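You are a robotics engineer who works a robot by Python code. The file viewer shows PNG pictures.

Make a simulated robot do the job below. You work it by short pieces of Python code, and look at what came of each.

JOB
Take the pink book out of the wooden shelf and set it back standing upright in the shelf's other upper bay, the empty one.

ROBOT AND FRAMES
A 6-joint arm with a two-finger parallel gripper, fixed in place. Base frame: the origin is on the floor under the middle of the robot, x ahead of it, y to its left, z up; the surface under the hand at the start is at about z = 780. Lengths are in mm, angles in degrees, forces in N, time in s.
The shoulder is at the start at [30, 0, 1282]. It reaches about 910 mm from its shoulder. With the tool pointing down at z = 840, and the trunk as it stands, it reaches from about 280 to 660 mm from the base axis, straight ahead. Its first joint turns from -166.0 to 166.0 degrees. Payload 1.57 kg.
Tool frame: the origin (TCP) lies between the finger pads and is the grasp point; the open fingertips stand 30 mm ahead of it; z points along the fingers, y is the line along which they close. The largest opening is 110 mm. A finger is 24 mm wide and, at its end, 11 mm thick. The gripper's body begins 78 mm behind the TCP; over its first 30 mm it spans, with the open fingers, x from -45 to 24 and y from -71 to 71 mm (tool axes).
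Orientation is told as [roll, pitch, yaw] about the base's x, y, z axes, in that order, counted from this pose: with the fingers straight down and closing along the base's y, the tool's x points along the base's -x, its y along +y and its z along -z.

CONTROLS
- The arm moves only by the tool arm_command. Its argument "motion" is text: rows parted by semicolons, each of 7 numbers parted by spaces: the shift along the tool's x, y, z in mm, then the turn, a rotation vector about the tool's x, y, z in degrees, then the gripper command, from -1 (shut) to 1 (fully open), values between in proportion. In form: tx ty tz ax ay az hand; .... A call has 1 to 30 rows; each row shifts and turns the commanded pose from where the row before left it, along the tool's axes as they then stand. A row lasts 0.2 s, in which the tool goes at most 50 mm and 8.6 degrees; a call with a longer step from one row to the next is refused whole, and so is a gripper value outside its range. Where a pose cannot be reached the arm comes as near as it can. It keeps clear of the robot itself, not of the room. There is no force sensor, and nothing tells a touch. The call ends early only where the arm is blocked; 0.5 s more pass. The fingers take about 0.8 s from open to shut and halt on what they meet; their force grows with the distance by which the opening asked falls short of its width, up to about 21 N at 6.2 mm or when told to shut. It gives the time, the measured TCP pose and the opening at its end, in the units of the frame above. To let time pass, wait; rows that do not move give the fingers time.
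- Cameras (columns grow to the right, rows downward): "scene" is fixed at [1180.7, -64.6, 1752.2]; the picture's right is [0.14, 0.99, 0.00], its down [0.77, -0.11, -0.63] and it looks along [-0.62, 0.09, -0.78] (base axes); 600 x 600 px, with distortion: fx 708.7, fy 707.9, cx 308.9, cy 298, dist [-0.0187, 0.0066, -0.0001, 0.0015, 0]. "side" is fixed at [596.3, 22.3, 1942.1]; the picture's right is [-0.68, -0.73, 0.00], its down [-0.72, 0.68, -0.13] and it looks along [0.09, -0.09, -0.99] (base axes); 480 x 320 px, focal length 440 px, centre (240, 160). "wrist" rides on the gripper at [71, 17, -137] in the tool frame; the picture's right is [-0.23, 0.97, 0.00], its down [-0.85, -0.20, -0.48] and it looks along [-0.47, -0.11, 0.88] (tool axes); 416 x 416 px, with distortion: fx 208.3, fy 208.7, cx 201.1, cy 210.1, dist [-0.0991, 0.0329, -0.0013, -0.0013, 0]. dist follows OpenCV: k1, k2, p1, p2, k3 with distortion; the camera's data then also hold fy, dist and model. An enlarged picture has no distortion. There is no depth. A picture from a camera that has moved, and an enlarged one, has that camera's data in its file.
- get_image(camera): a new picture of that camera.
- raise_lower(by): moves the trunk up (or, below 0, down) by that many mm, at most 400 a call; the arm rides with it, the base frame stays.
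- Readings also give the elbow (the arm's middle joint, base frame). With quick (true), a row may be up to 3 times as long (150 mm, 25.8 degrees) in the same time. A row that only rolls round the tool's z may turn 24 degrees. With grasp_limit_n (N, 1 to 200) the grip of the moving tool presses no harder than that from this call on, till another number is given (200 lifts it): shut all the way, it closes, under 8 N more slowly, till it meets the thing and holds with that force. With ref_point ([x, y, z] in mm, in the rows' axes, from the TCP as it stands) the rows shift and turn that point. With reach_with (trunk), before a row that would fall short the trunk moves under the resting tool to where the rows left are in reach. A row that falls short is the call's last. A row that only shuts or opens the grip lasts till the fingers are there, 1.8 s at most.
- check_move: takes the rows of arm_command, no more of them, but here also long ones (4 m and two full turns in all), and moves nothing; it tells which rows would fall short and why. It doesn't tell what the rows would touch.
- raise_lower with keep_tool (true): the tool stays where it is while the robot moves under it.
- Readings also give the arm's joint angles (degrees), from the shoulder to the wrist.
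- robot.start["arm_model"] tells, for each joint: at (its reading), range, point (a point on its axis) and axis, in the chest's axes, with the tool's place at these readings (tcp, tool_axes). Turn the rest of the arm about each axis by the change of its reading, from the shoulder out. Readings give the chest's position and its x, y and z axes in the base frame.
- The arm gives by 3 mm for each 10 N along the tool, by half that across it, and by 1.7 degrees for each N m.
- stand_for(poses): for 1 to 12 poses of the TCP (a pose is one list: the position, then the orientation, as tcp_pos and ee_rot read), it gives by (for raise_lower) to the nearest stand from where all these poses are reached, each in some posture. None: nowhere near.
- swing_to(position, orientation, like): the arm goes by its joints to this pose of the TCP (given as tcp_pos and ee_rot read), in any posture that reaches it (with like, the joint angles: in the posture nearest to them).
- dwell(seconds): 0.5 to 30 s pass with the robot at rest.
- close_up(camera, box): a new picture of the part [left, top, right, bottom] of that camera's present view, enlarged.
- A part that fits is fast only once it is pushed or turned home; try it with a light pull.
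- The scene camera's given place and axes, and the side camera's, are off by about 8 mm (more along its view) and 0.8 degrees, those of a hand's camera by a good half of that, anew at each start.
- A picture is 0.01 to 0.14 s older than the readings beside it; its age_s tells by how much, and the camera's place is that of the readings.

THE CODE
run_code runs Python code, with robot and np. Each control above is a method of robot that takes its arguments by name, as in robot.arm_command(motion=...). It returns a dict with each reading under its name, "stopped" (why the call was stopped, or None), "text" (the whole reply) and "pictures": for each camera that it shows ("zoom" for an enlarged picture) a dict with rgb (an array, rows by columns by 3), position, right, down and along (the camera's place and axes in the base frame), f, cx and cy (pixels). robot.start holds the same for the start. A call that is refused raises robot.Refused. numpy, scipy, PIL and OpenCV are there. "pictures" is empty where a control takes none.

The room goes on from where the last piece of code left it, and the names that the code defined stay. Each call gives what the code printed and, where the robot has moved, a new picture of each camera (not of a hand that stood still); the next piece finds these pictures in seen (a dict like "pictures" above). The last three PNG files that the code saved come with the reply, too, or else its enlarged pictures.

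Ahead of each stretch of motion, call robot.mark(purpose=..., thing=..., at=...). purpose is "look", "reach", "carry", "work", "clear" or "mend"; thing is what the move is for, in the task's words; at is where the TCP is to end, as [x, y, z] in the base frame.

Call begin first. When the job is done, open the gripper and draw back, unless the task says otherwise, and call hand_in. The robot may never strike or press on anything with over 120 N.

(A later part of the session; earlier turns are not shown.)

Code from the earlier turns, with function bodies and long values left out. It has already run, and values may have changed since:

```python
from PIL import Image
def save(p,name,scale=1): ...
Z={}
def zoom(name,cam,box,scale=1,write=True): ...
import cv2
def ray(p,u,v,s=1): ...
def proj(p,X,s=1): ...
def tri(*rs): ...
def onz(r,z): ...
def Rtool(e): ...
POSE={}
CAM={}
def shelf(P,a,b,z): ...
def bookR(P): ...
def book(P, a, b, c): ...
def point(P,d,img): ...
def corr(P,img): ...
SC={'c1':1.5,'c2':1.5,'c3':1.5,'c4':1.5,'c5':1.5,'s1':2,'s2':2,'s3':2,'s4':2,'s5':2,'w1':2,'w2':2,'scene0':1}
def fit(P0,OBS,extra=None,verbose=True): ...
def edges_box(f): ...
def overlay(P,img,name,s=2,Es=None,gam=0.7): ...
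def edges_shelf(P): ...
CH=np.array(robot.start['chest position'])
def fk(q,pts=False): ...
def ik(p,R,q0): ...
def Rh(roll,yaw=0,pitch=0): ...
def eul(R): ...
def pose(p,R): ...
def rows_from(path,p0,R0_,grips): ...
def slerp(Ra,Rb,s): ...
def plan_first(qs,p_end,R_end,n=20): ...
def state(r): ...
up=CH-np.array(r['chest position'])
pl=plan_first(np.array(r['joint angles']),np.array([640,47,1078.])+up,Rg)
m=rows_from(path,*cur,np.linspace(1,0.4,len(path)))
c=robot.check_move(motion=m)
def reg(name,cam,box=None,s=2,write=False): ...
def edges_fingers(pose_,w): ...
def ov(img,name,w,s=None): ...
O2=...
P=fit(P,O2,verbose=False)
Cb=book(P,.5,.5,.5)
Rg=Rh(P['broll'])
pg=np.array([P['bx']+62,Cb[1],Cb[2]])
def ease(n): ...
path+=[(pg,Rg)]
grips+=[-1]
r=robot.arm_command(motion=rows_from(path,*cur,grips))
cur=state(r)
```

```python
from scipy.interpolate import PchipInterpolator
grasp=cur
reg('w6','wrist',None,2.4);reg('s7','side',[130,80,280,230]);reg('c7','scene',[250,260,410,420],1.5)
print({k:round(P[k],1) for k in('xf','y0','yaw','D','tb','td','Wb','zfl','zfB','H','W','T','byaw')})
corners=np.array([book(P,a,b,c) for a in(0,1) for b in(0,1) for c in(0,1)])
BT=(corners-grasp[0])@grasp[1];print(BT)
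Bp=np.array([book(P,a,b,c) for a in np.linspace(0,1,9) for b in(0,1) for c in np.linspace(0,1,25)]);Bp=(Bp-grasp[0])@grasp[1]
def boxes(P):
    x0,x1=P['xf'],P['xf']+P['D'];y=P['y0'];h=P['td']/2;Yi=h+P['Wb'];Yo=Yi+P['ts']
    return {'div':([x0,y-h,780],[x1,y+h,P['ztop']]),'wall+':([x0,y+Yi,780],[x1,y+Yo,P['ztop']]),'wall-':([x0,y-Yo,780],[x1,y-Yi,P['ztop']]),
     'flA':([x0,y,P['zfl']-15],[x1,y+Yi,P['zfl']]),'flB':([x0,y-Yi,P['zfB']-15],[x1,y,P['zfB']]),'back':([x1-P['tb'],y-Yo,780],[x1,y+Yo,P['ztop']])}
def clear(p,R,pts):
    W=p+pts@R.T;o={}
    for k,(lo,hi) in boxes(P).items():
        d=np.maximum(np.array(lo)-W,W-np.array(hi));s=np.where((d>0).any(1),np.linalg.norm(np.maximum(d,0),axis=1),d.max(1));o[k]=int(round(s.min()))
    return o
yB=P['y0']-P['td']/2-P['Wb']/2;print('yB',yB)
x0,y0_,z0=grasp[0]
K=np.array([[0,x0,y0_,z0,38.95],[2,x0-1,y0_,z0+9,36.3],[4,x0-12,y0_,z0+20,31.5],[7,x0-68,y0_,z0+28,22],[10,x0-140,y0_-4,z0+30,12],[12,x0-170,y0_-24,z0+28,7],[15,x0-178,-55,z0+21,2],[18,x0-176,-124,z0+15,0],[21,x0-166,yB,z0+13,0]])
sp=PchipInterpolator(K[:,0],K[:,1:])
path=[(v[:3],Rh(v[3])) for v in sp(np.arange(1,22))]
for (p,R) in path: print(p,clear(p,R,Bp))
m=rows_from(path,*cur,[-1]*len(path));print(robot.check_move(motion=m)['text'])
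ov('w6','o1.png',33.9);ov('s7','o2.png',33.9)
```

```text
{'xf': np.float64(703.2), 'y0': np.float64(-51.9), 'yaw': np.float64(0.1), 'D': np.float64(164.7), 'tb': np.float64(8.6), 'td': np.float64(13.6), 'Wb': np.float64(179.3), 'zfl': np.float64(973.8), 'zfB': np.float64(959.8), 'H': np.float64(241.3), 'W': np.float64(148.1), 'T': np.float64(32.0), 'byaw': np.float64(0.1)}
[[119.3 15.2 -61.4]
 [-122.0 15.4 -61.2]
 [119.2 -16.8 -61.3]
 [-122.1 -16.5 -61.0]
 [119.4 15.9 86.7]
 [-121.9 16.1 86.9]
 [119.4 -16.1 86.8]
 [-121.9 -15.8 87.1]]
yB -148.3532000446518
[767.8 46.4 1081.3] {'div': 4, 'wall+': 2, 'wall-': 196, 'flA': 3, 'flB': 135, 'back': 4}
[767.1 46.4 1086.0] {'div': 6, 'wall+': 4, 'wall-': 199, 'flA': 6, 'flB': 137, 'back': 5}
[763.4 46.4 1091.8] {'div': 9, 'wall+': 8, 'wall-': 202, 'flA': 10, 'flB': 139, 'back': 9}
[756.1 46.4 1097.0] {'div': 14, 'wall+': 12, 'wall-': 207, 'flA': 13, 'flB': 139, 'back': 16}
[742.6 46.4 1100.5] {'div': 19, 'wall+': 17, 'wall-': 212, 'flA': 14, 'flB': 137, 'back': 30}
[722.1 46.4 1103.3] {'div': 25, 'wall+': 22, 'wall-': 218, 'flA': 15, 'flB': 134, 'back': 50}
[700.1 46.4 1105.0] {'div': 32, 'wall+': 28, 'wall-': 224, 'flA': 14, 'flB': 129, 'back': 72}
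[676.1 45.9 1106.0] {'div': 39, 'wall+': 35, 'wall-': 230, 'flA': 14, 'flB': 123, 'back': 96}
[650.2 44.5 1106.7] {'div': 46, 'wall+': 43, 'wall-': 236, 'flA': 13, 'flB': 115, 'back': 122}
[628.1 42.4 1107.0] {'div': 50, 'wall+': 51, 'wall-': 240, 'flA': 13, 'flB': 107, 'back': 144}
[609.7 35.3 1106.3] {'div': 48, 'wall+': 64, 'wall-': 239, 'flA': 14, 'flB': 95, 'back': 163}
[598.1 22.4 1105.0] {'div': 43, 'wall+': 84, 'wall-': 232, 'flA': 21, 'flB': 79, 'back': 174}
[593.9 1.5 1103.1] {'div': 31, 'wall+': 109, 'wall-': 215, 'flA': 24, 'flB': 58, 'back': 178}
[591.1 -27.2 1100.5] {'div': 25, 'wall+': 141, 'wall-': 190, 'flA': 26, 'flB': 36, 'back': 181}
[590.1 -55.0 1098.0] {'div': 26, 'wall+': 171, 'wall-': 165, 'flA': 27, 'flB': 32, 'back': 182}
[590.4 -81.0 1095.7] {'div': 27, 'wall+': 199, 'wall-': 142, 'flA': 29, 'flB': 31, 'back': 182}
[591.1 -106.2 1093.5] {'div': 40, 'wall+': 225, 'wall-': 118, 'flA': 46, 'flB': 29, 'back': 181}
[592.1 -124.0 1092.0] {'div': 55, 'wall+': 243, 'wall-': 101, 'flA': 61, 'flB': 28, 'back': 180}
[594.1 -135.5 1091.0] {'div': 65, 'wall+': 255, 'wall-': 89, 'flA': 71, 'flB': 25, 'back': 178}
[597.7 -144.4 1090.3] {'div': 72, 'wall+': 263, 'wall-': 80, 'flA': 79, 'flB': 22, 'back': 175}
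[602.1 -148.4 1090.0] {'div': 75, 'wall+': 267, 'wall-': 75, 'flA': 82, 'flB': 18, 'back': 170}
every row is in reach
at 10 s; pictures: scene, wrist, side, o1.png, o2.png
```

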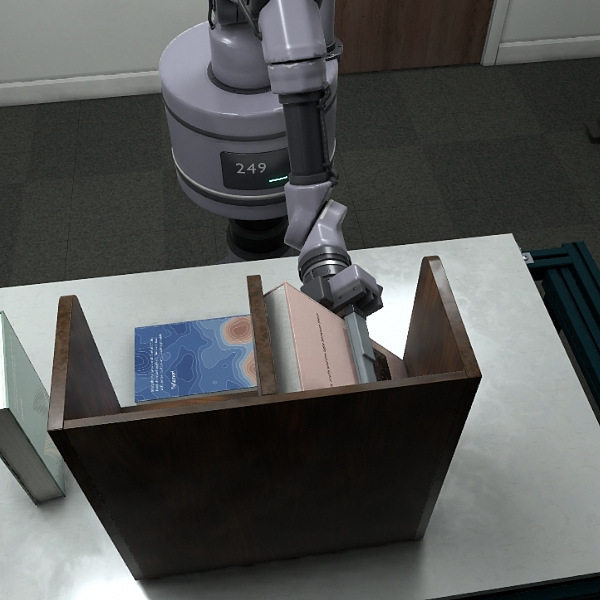

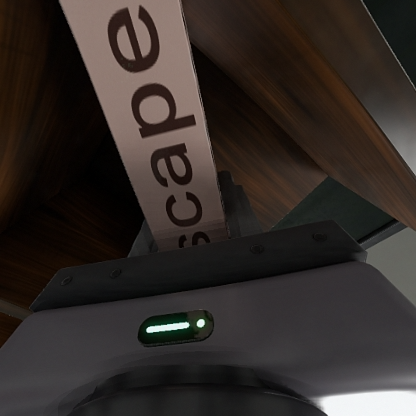

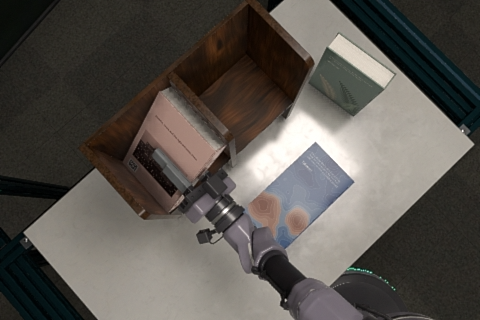

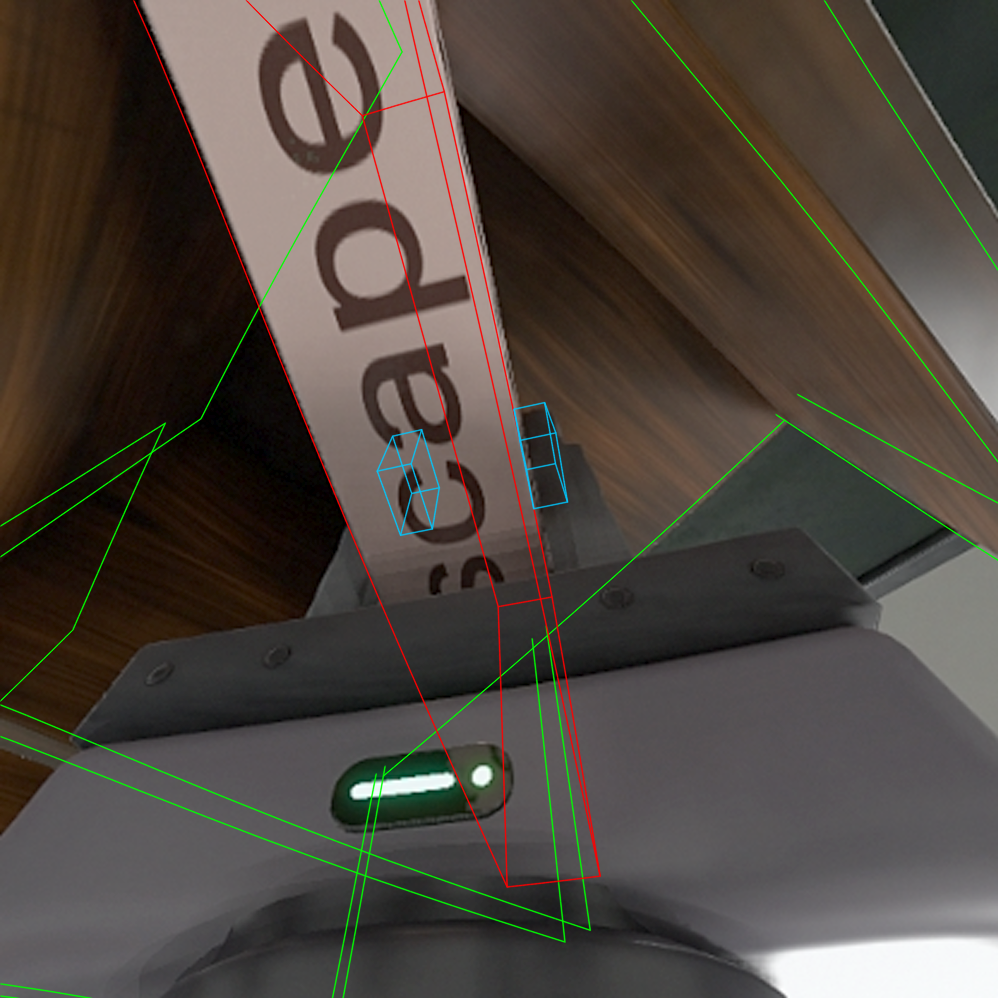

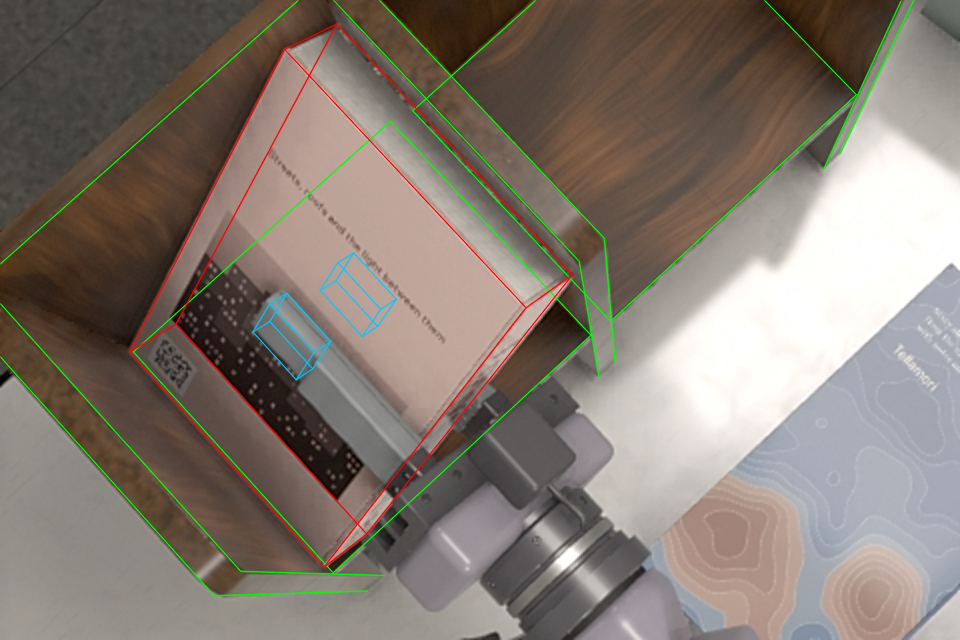

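```python
robot.mark(purpose='carry',thing='pink book',at=[766,float(yB),1080])
carry=path
r=robot.arm_command(motion=rows_from(carry[:4],*cur,[-1]*4));print(r['text'],r['stopped']);cur=state(r)
def edges_held(pose_):
    p,R=pose_;c=(p+BT@R.T).reshape(2,2,2,3);return edges_box(lambda a,b,cc:c[a,b,cc])
def ovh(img,name,w=33.9):
    overlay(P,img,name,SC[img],[(edges_shelf(P),(0,255,0)),(edges_held(POSE[img]),(255,0,0)),(edges_fingers(POSE[img],w),(0,200,255))])
reg('w7','wrist',None,2.4);reg('s8','side',[130,80,280,230]);reg('c8','scene',[250,260,410,420],1.5)
ovh('w7','o1.png');ovh('s8','o2.png');ovh('c8','o3.png')
```

```text
t: 11.1
tcp_pos: [755.6, 43.9, 1096.2]
ee_rot: [89.7, -58.5, -89.5]
width: 33.9
joint angles: [-5.0, 51.4, 0.0, 97.8, 24.5, -69.6, 47.9]
elbow: [321.6, 24.7, 1351.1]
joints allow a turn about the tool's z of: [120.0, -220.0]
trunk travel left (down, up): [-155.0, 435.0]
chest position: [-0.2, -0.6, 1163.0]
chest axes: [[1.0, 0.0, -0.0001], [0.0, 1.0, 0.0001], [0.0001, -0.0001, 1.0]] None
at 11 s; pictures: scene, wrist, side, o1.png, o2.png, o3.png
```

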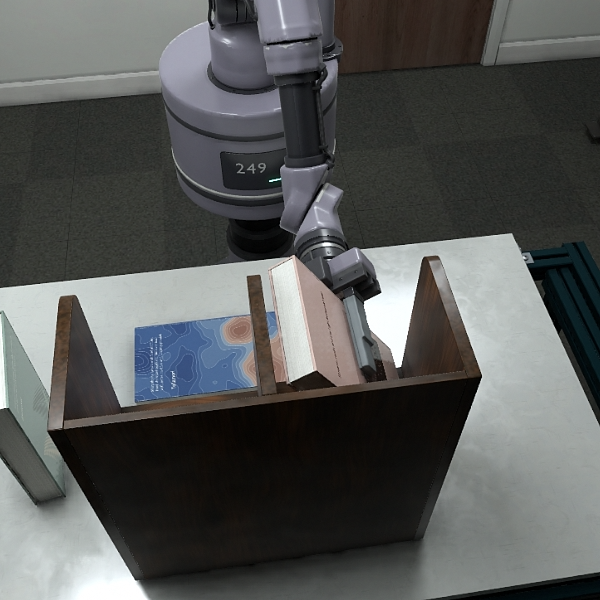

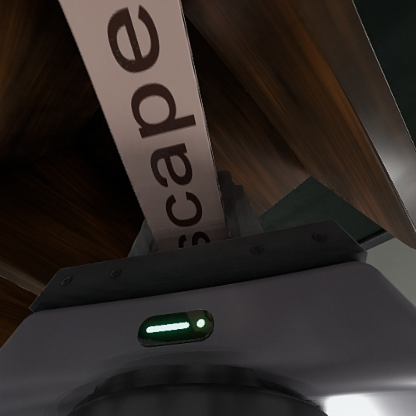

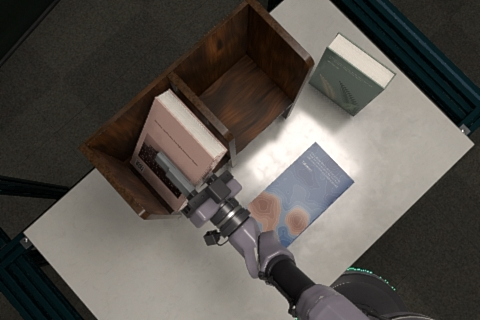

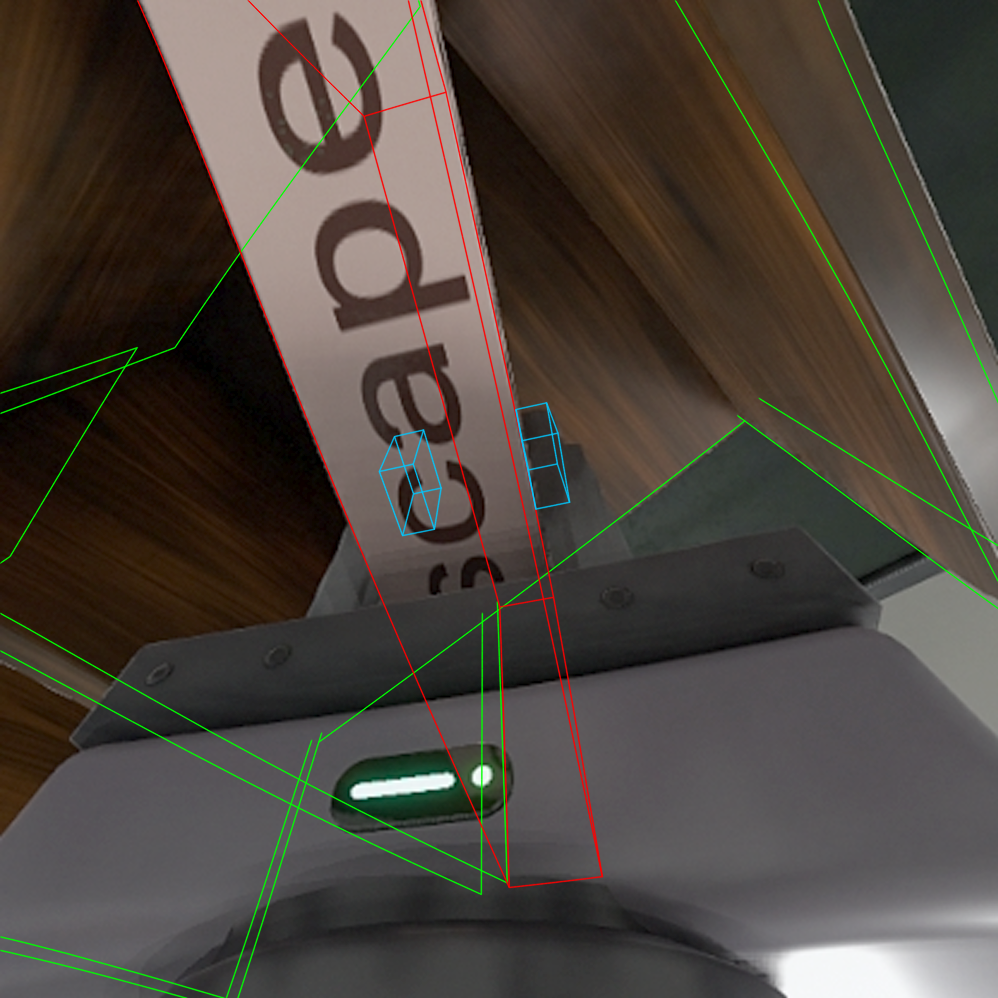

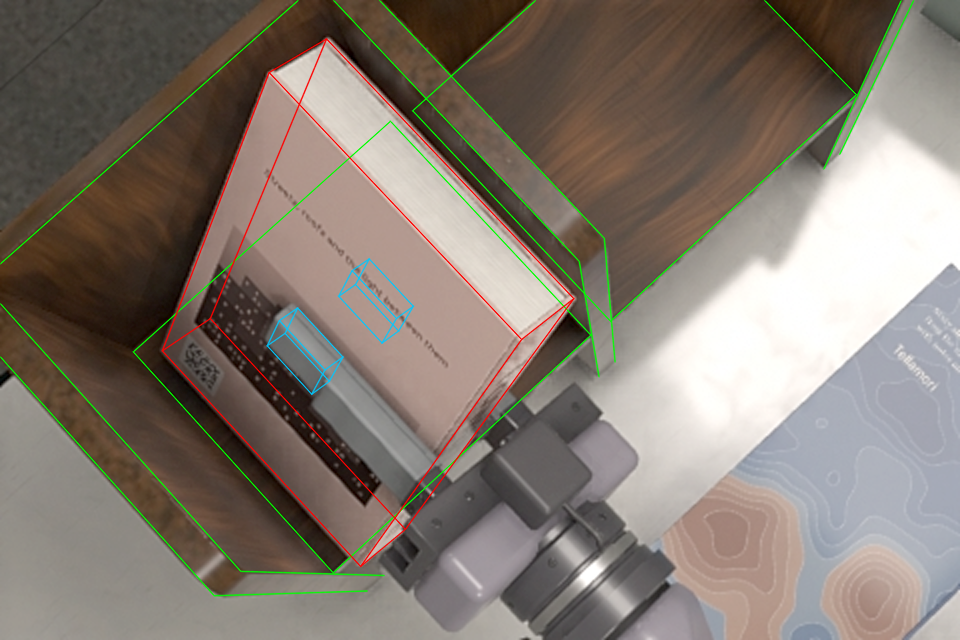

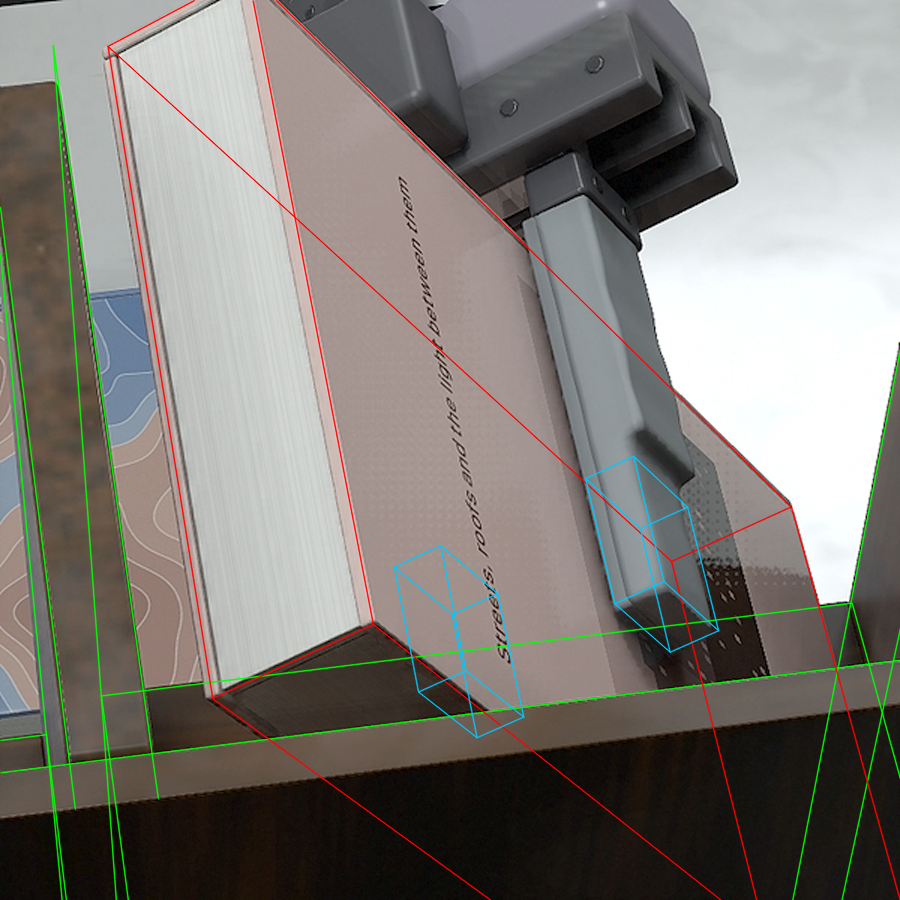

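```python
r=robot.arm_command(motion=rows_from(carry[4:],*cur,[-1]*len(carry[4:])));print(r['text'],r['stopped']);cur=state(r)
print(np.round(cur[1],4).tolist())
reg('w8','wrist',None,2.4);reg('s9','side',[200,30,380,200]);reg('c9','scene',[60,190,280,430],1.5)
ovh('w8','o1.png');ovh('s9','o2.png');ovh('c9','o3.png')
print(cur[0]+BT@cur[1].T)
```

```text
t: 15.0
tcp_pos: [603.1, -146.8, 1088.1]
ee_rot: [97.3, -89.8, -97.2]
width: 33.9
joint angles: [24.1, 42.7, 0.0, 125.3, 3.9, -94.7, 33.6]
elbow: [265.6, -106.5, 1391.5]
joints allow a turn about the tool's z of: [140.0, -200.0]
trunk travel left (down, up): [-155.0, 435.0]
chest position: [-0.2, -0.6, 1163.0]
chest axes: [[1.0, 0.0, -0.0001], [0.0, 1.0, 0.0001], [0.0001, -0.0001, 1.0]] None
[[0.0004, -0.0017, 1.0], [0.0035, 1.0, 0.0017], [-1.0, 0.0035, 0.0004]]
[[541.7 -131.3 968.9]
 [541.9 -131.9 1210.2]
 [541.9 -163.3 968.8]
 [542.1 -163.9 1210.1]
 [689.8 -130.3 968.8]
 [689.9 -130.9 1210.1]
 [690.0 -162.3 968.7]
 [690.1 -162.9 1210.0]]
at 15 s; pictures: scene, wrist, side, o1.png, o2.png, o3.png
```

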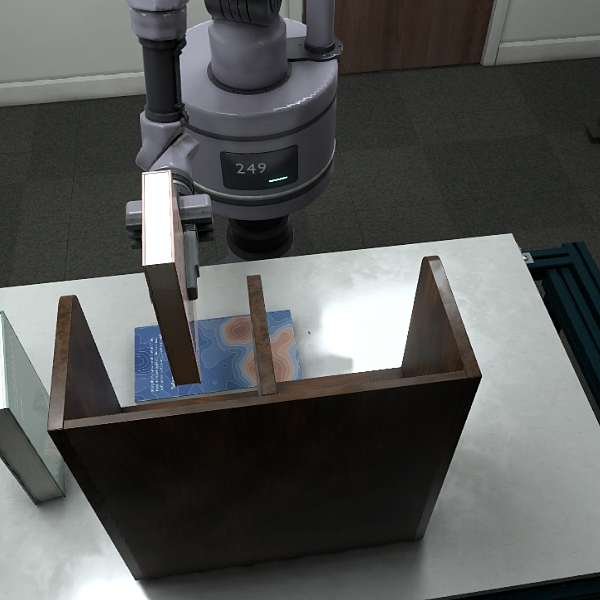

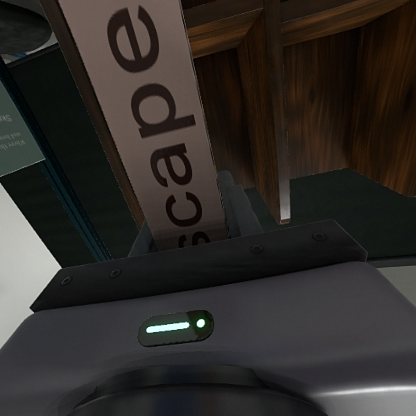

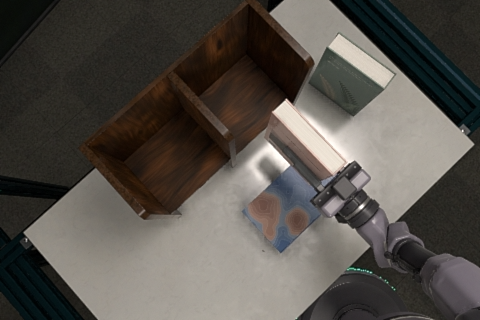

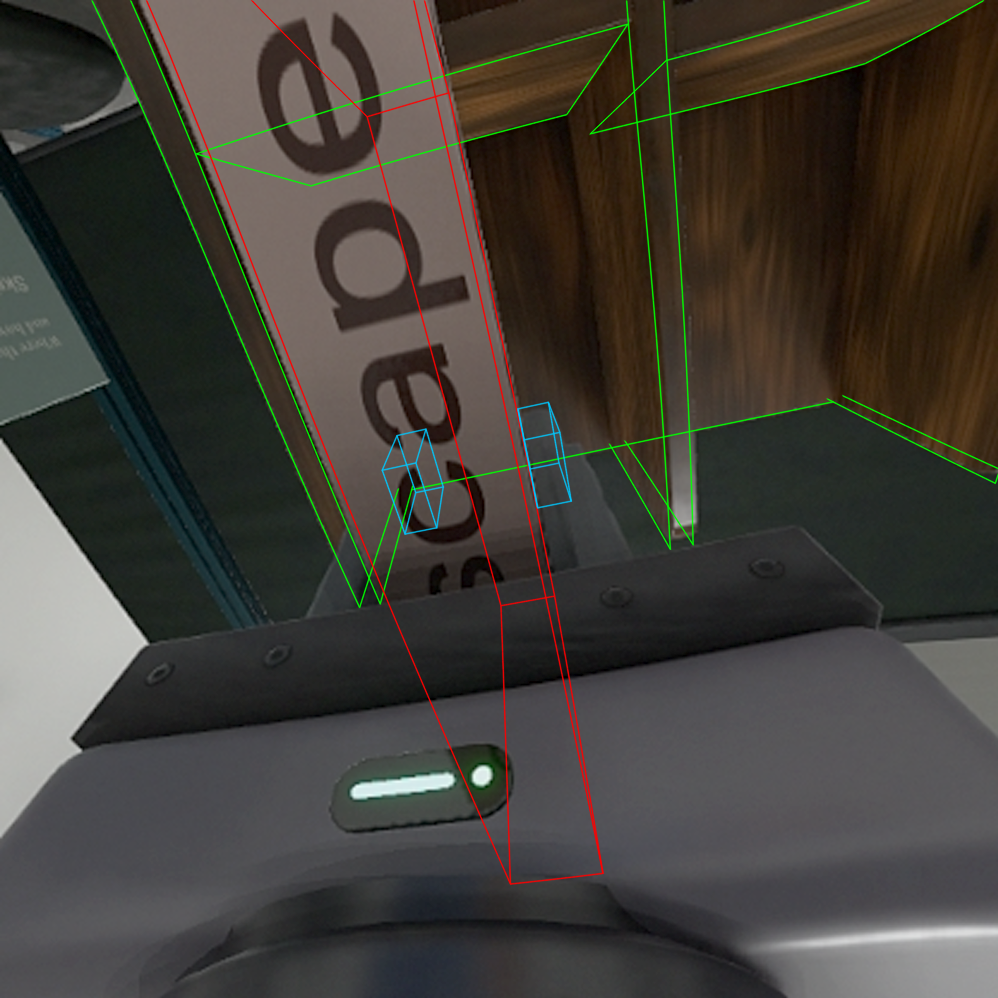

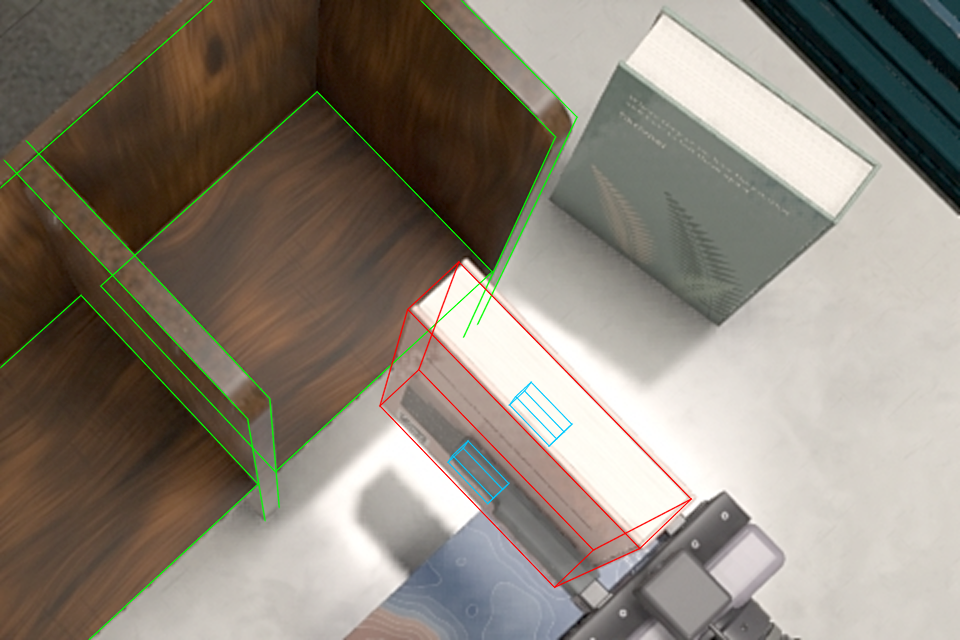

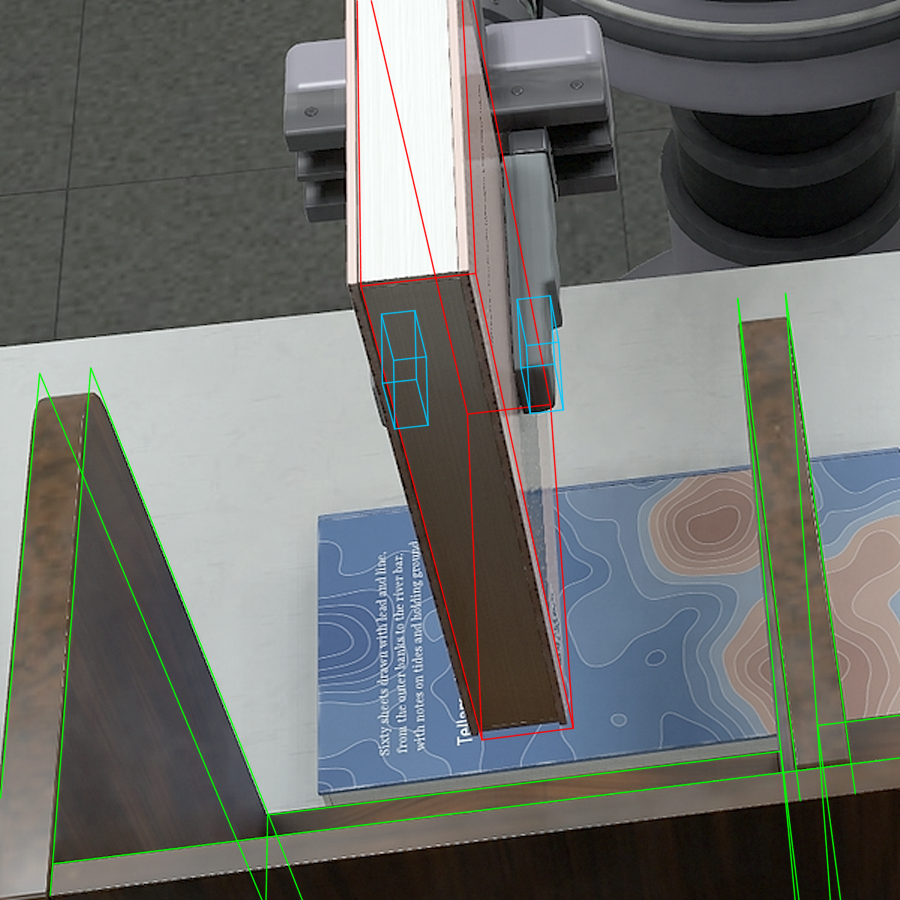

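```python
_point=point
def point(P,d,img):
    if d[0]=='H':
        l=(book(P,*d[1:])-grasp[0])@grasp[1]; return POSE[img][0]+POSE[img][1]@l
    return _point(P,d,img)
O3=O2+[('c9',347,284,('H',1,1,1)),('c9',470,272,('H',1,0,1)),('c9',477,735,('H',1,1,0)),('c9',565,724,('H',1,0,0)),
('s9',467,258,('H',1,1,1)),('s9',413,307,('H',1,0,1)),('s9',692,497,('H',0,1,1)),('s9',640,548,('H',0,0,1)),
('w8',630,24,('S','af','-td/2','zfB')),('w8',568,115,('S','D-tb','-td/2','zfB')),('w8',669,60,('S','af','td/2','zfl')),('w8',591,133,('S','D-tb','td/2','zfl')),
('c8',373,622,('H',1,0,1)),('c8',207,698,('H',1,1,1)),('c8',791,505,('H',0,0,0))]
P=fit(P,O3)
corners=np.array([book(P,a,b,c) for a in(0,1) for b in(0,1) for c in(0,1)])
BT=(corners-grasp[0])@grasp[1];print(BT)
print(cur[0]+BT@cur[1].T); print('floor',P['zfB'],'front',P['xf'],'back',P['xf']+P['D']-P['tb'])
```

```text
s5 520 623 ('S', 0, 'Yout', 'ztab') [-3.4 -0.7]
   s5 436 577 ('S', 'af', 'Yin', 'zfl') [-6.0 -0.7]
   s2 280 82 ('S', 'D-tb', 'td/2', 'ztop') [-4.0 3.0]
   s2 533 490 ('B', 0, 0, 1) [3.6 1.4]
   w1 399 191 ('F', 'C') [-0.5 3.0]
   c1 180 471 ('T', -12, -55, 30) [11.9 -1.5]
   w5 441 81 ('B', 0, 0, 0) [-3.9 -0.1]
   s6 463 157 ('T', -12, -40.9, 30) [25.4 -27.5]
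   s6 289 300 ('T', -12, 51.9, 30) [23.4 -29.9]
   c9 347 284 ('H', 1, 1, 1) [6.1 0.3]
   c9 565 724 ('H', 1, 0, 0) [4.0 2.0]
   s9 467 258 ('H', 1, 1, 1) [-3.8 1.8]
   c8 373 622 ('H', 1, 0, 1) [-3.1 0.0]
cost 66.43806220170632
xf 702.0±1.3; y0 -50.9±0.6; yaw 0.0±0.1; D 163.7±0.9; tb 8.6±0.4; ts 13.8±0.3; td 13.6±0.6; Wb 178.8±0.5; ztop 1202.0±1.0; zfl 974.2±1.0; ztab 781.2±1.6; bx 705.6±1.0; by 133.8±0.6; bz 994.6±0.9; broll 39.1±0.1; byaw -0.2±0.1; H 239.5±0.7; T 32.3±0.3; W 147.2±0.4; scene0 -1.6±1.3; scene1 4.3±2.1; scene2 -20.3±1.6; scene3 -0.2±0.1; scene4 0.6±0.1; scene5 0.1±0.1; side0 -0.8±1.6; side1 5.7±1.6; side2 7.1±1.4; side3 0.1±0.1; side4 -0.2±0.1; side5 -0.1±0.1; wrist0 3.1±0.7; wrist1 3.6±0.9; wrist2 -2.8±0.8; wrist3 -0.2±0.1; wrist4 0.1±0.1; wrist5 -0.1±0.1; A_0 604.3±1.6; A_1 -246.8±1.2; A_2 810.1±1.8; B_0 460.1±1.6; B_1 -247.2±1.4; B_2 810.1±1.8; C_0 458.8±1.7; C_1 15.6±1.3; C_2 810.1±1.9; Dd_0 602.7±1.5; Dd_1 16.2±1.2; Dd_2 810.1±1.9; sp1_0 490.9±1.6; sp1_1 44.0±1.2; sp1_2 781.2±1.7; sp2_0 371.4±1.7; sp2_1 258.0±1.1; sp2_2 781.2±1.7; tc_0 313.0±2.2; tc_1 466.3±1.8; tc_2 781.2±1.7; bolt_0 349.7±2.4; bolt_1 487.2±1.8; bolt_2 751.0±3.2; g1_0 732.4±1.7; g1_1 -351.6±1.2; g1_2 781.2±1.7; g2_0 584.1±1.9; g2_1 -374.8±1.6; g2_2 781.2±1.7; zfB 960.2±1.1; af 0.7±0.6; tf 15.8±0.9
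[[119.0 15.9 -62.5]
 [-120.5 15.6 -63.0]
 [119.1 -16.4 -62.5]
 [-120.4 -16.8 -62.9]
 [118.8 16.1 84.7]
 [-120.7 15.8 84.3]
 [118.8 -16.2 84.7]
 [-120.7 -16.6 84.3]]
[[540.6 -130.6 969.1]
 [540.1 -131.8 1208.6]
 [540.7 -162.9 968.9]
 [540.1 -164.1 1208.4]
 [687.8 -130.2 969.4]
 [687.3 -131.3 1208.9]
 [687.9 -162.5 969.3]
 [687.4 -163.6 1208.8]]
floor 960.2480242459574 front 702.0439480411319 back 857.1886929409541
at 15 s; pictures: none, as the robot has not moved
```

```python
x0,y0_,z0=cur[0]; Rp=Rh(0)
K=np.array([[0,x0,y0_,z0],[2,x0+32,-147,z0],[5,x0+115,-147,z0-0.5],[8,763,-147,1085.5],[9,766.5,-147,1083],[10,767,-147,1080],[11,767,-147,1077.8]])
sp=PchipInterpolator(K[:,0],K[:,1:])
path=[(v,slerp(cur[1],Rp,min(1,(i+1)/5))) for i,v in enumerate(sp(np.arange(1,12)))]
robot.mark(purpose='carry',thing='pink book',at=[767,-147,1078])
r=robot.arm_command(motion=rows_from(path,*cur,[-1]*len(path)));print(r['text'],r['stopped']);cur=state(r)
print(np.round(cur[1],4).tolist());print(cur[0]+BT@cur[1].T)
reg('w9','wrist',None,2.4);reg('s10','side',[190,10,340,150]);reg('c10','scene',[60,240,280,450],1.5)
ovh('w9','o1.png');ovh('s10','o2.png');ovh('c10','o3.png')
```

```text
t: 17.4
tcp_pos: [765.2, -147.6, 1080.5]
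ee_rot: [-123.4, -89.6, 123.3]
width: 33.9
joint angles: [16.6, 56.8, 0.0, 89.1, -1.0, -67.7, 29.0]
elbow: [323.4, -89.2, 1321.7]
joints allow a turn about the tool's z of: [140.0, -200.0]
trunk travel left (down, up): [-155.0, 435.0]
chest position: [-0.1, -0.5, 1163.0]
chest axes: [[1.0, 0.0, -0.0002], [0.0, 1.0, 0.0], [0.0002, 0.0, 1.0]] None
[[0.0038, 0.0018, 1.0], [-0.0058, 1.0, -0.0017], [-1.0, -0.0058, 0.0038]]
[[703.1 -132.3 961.1]
 [701.8 -131.2 1200.6]
 [703.1 -164.6 961.3]
 [701.8 -163.6 1200.8]
 [850.4 -132.4 962.0]
 [849.0 -131.3 1201.5]
 [850.4 -164.7 962.1]
 [849.0 -163.6 1201.6]]
at 17 s; pictures: scene, wrist, side, o1.png, o2.png, o3.png
```

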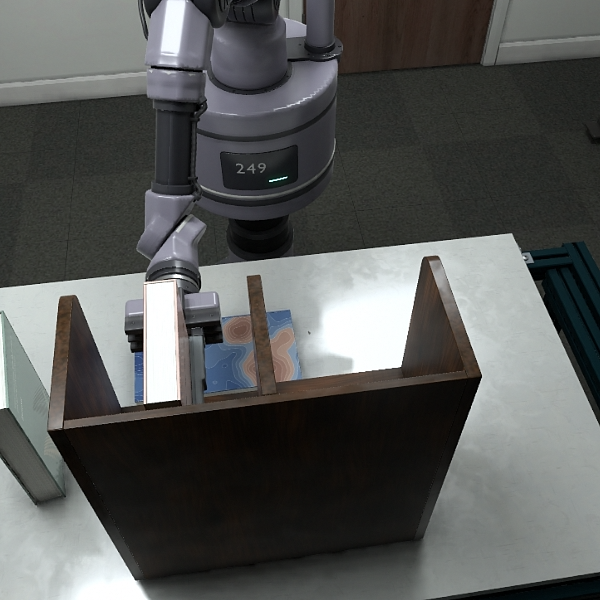

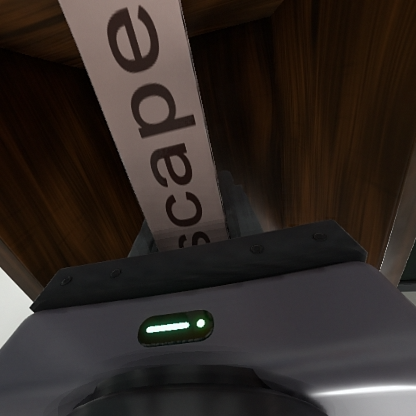

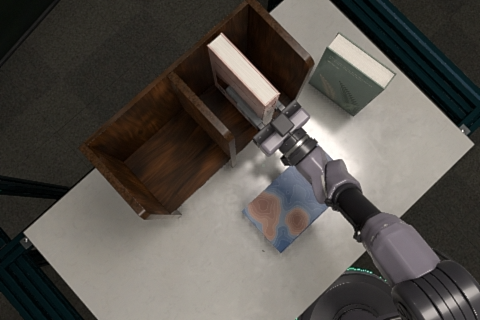

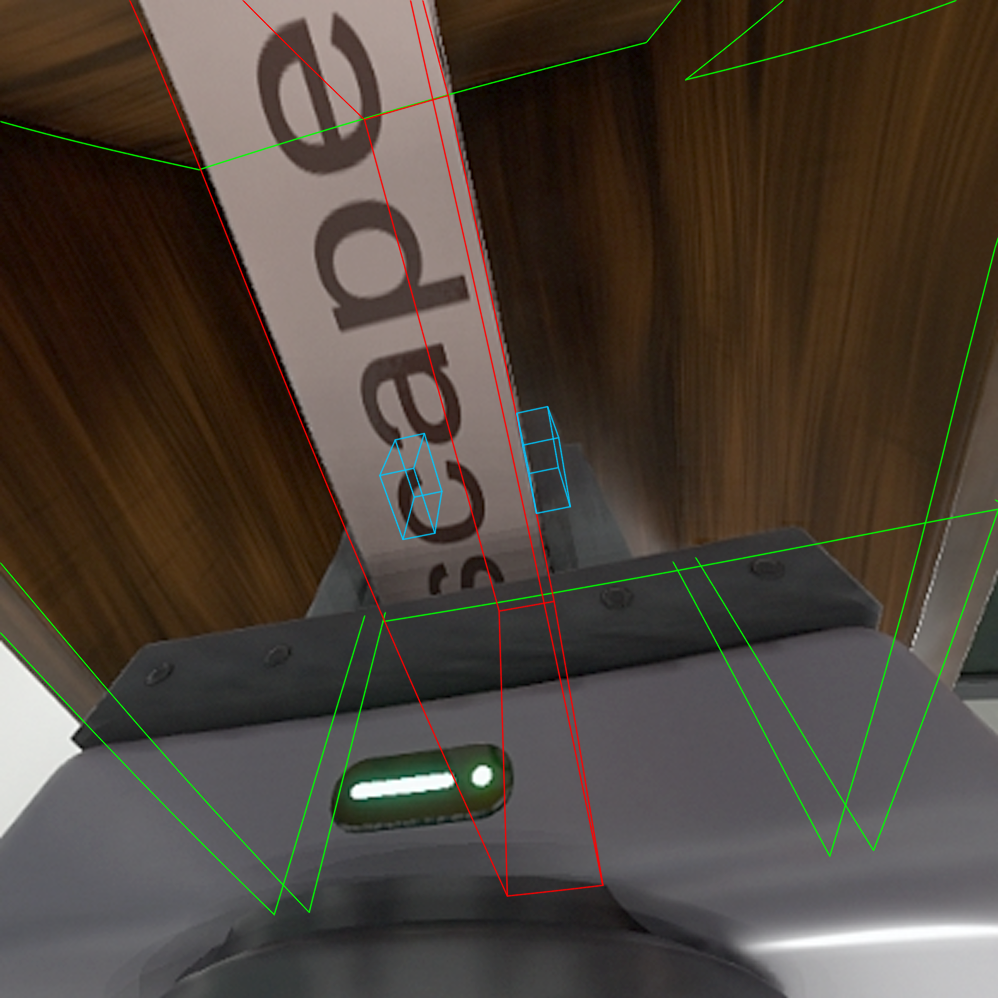

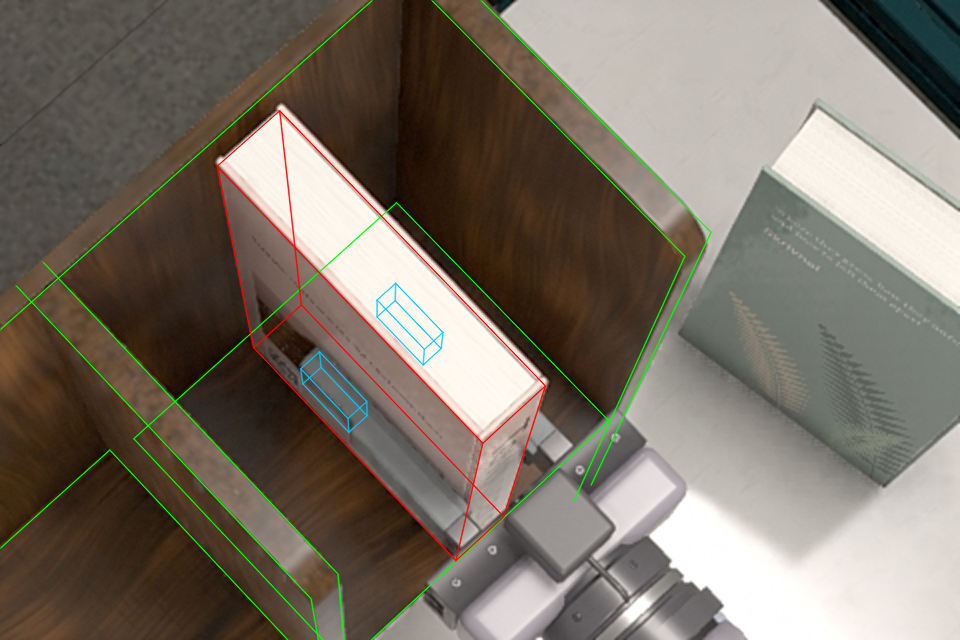

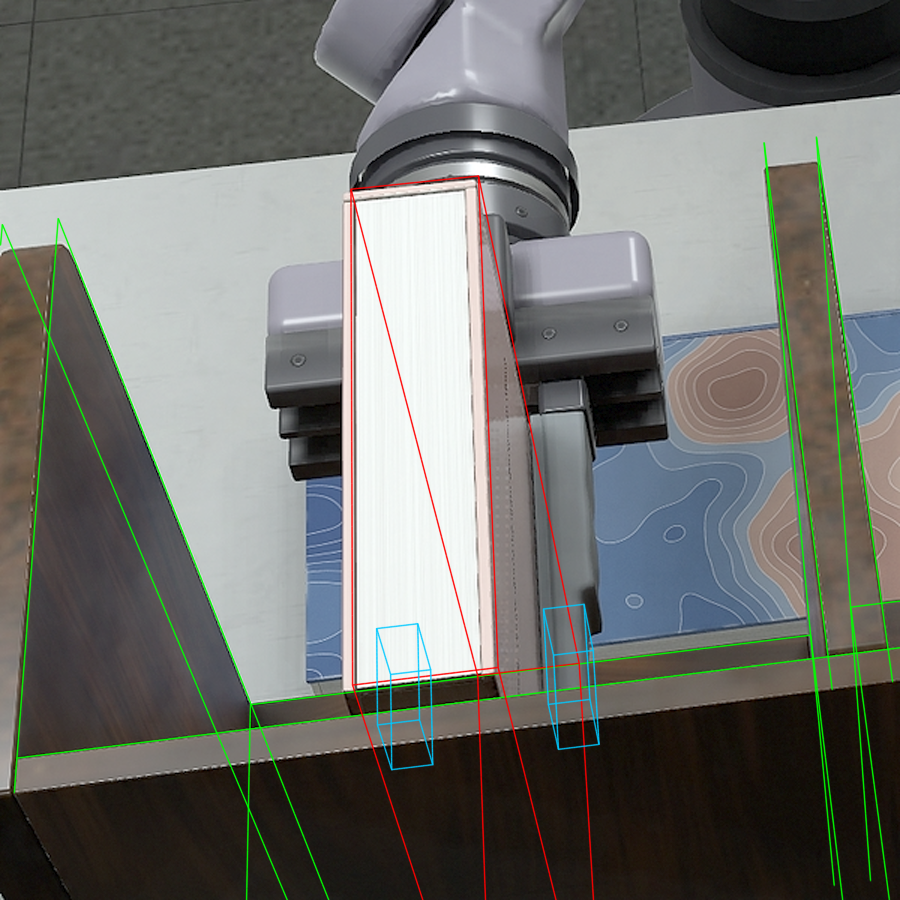

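```python
robot.mark(purpose='clear',thing='pink book',at=[620,-147,1080])
placed=cur
r=robot.arm_command(motion='0 0 0 0 0 0 0.3');print(r['text'],r['stopped']);cur=state(r)
reg('s11','side',[190,10,340,150]);reg('c11','scene',[60,240,280,450],1.5)
for n,o in(('s11','o2.png'),('c11','o3.png')):
    overlay(P,n,o,SC[n],[(edges_held(placed),(255,0,0))])
```

```text
t: 18.1
tcp_pos: [765.3, -147.6, 1080.7]
ee_rot: [-124.4, -89.6, 124.2]
width: 72.1
joint angles: [16.6, 56.8, 0.0, 89.0, -1.0, -67.6, 29.0]
elbow: [323.4, -89.2, 1321.7]
joints allow a turn about the tool's z of: [140.0, -200.0]
trunk travel left (down, up): [-155.0, 435.0]
chest position: [-0.3, -0.5, 1163.0]
chest axes: [[1.0, 0.0, 0.0], [0.0, 1.0, 0.0], [0.0, 0.0, 1.0]] None
at 18 s; pictures: scene, wrist, side, o2.png, o3.png
```

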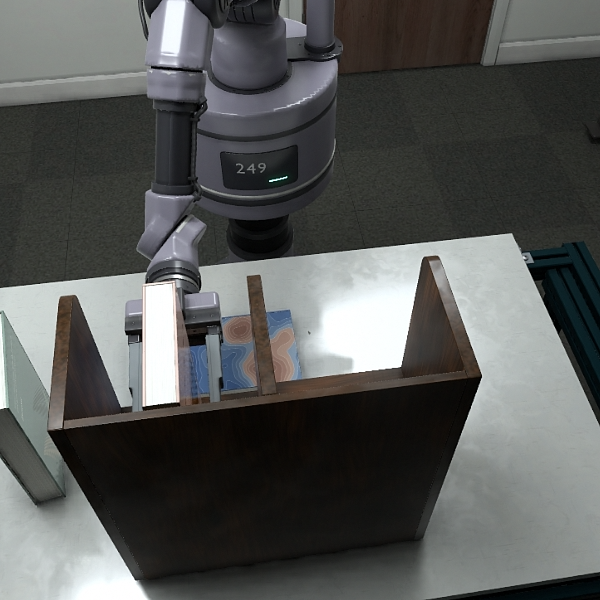

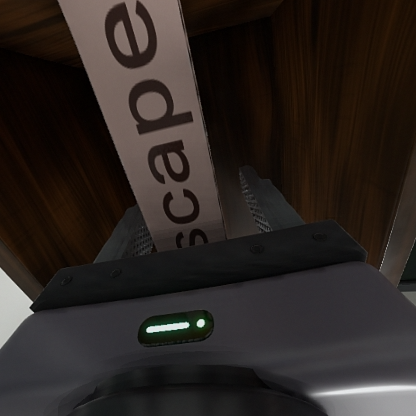

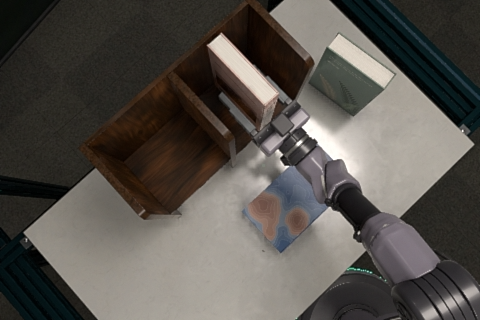

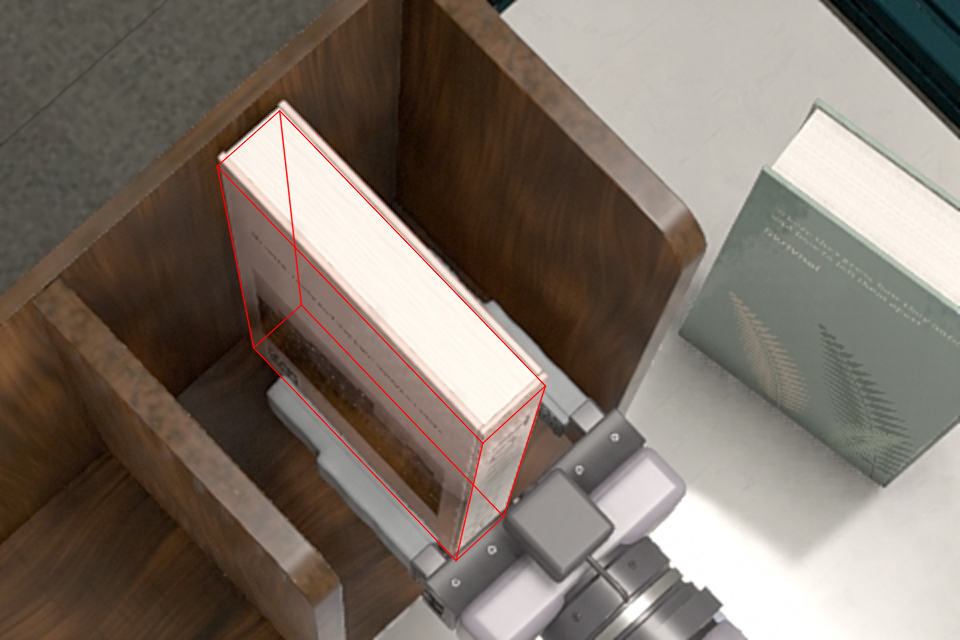

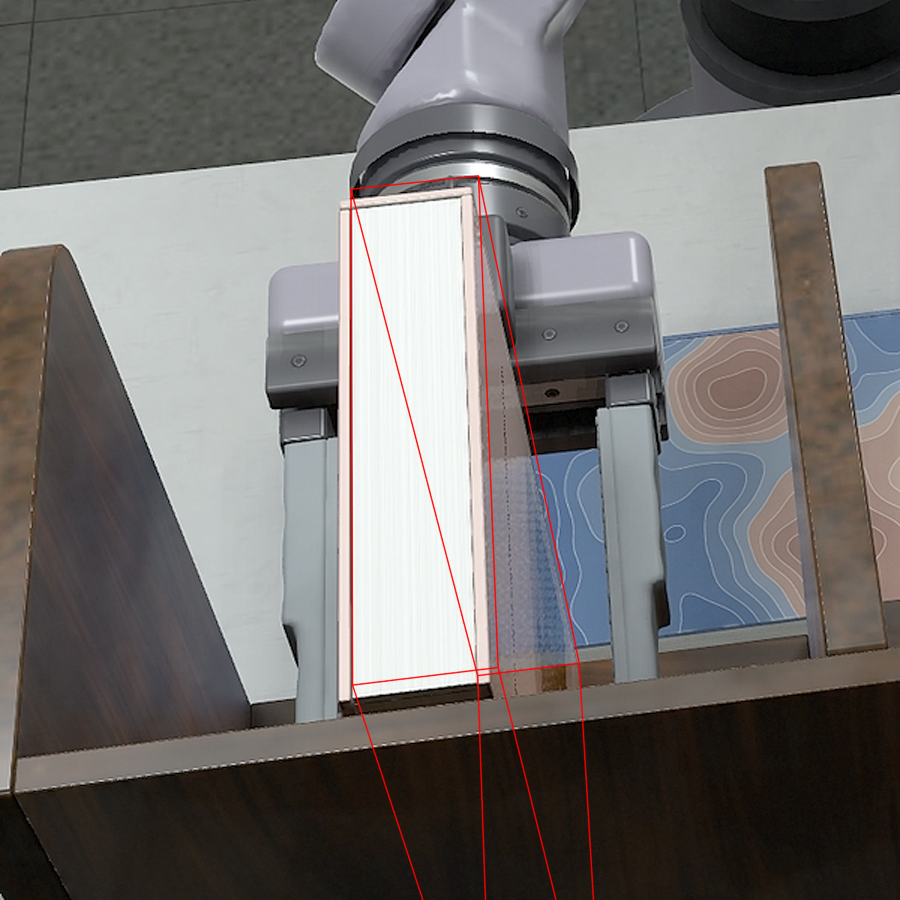

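```python
pe=np.array([610,cur[0][1],cur[0][2]])
path=[(cur[0]+(pe-cur[0])*s,cur[1]) for s in ease(8)]
robot.mark(purpose='clear',thing='pink book',at=[float(v) for v in pe])
r=robot.arm_command(motion=rows_from(path,*cur,[0.3,0.3,0.35,0.5,0.8,1,1,1]));print(r['text'],r['stopped']);cur=state(r)
reg('w12','wrist',None,2.4);reg('s12','side',[190,10,340,150]);reg('c12','scene',[60,240,280,450],1.5)
for n,o in(('w12','o1.png'),('s12','o2.png'),('c12','o3.png')):
    overlay(P,n,o,SC[n],[(edges_held(placed),(255,0,0))])
```

```text
t: 20.2
tcp_pos: [611.3, -149.4, 1080.3]
ee_rot: [-105.9, -89.5, 105.8]
width: 109.8
joint angles: [23.5, 44.8, 0.0, 123.3, 4.8, -94.9, 32.8]
elbow: [273.2, -107.1, 1380.3]
joints allow a turn about the tool's z of: [140.0, -200.0]
trunk travel left (down, up): [-155.0, 435.0]
chest position: [-0.5, -0.5, 1163.0]
chest axes: [[1.0, 0.0, 0.0002], [0.0, 1.0, 0.0], [-0.0002, 0.0, 1.0]] None
at 20 s; pictures: scene, wrist, side, o1.png, o2.png, o3.png
```

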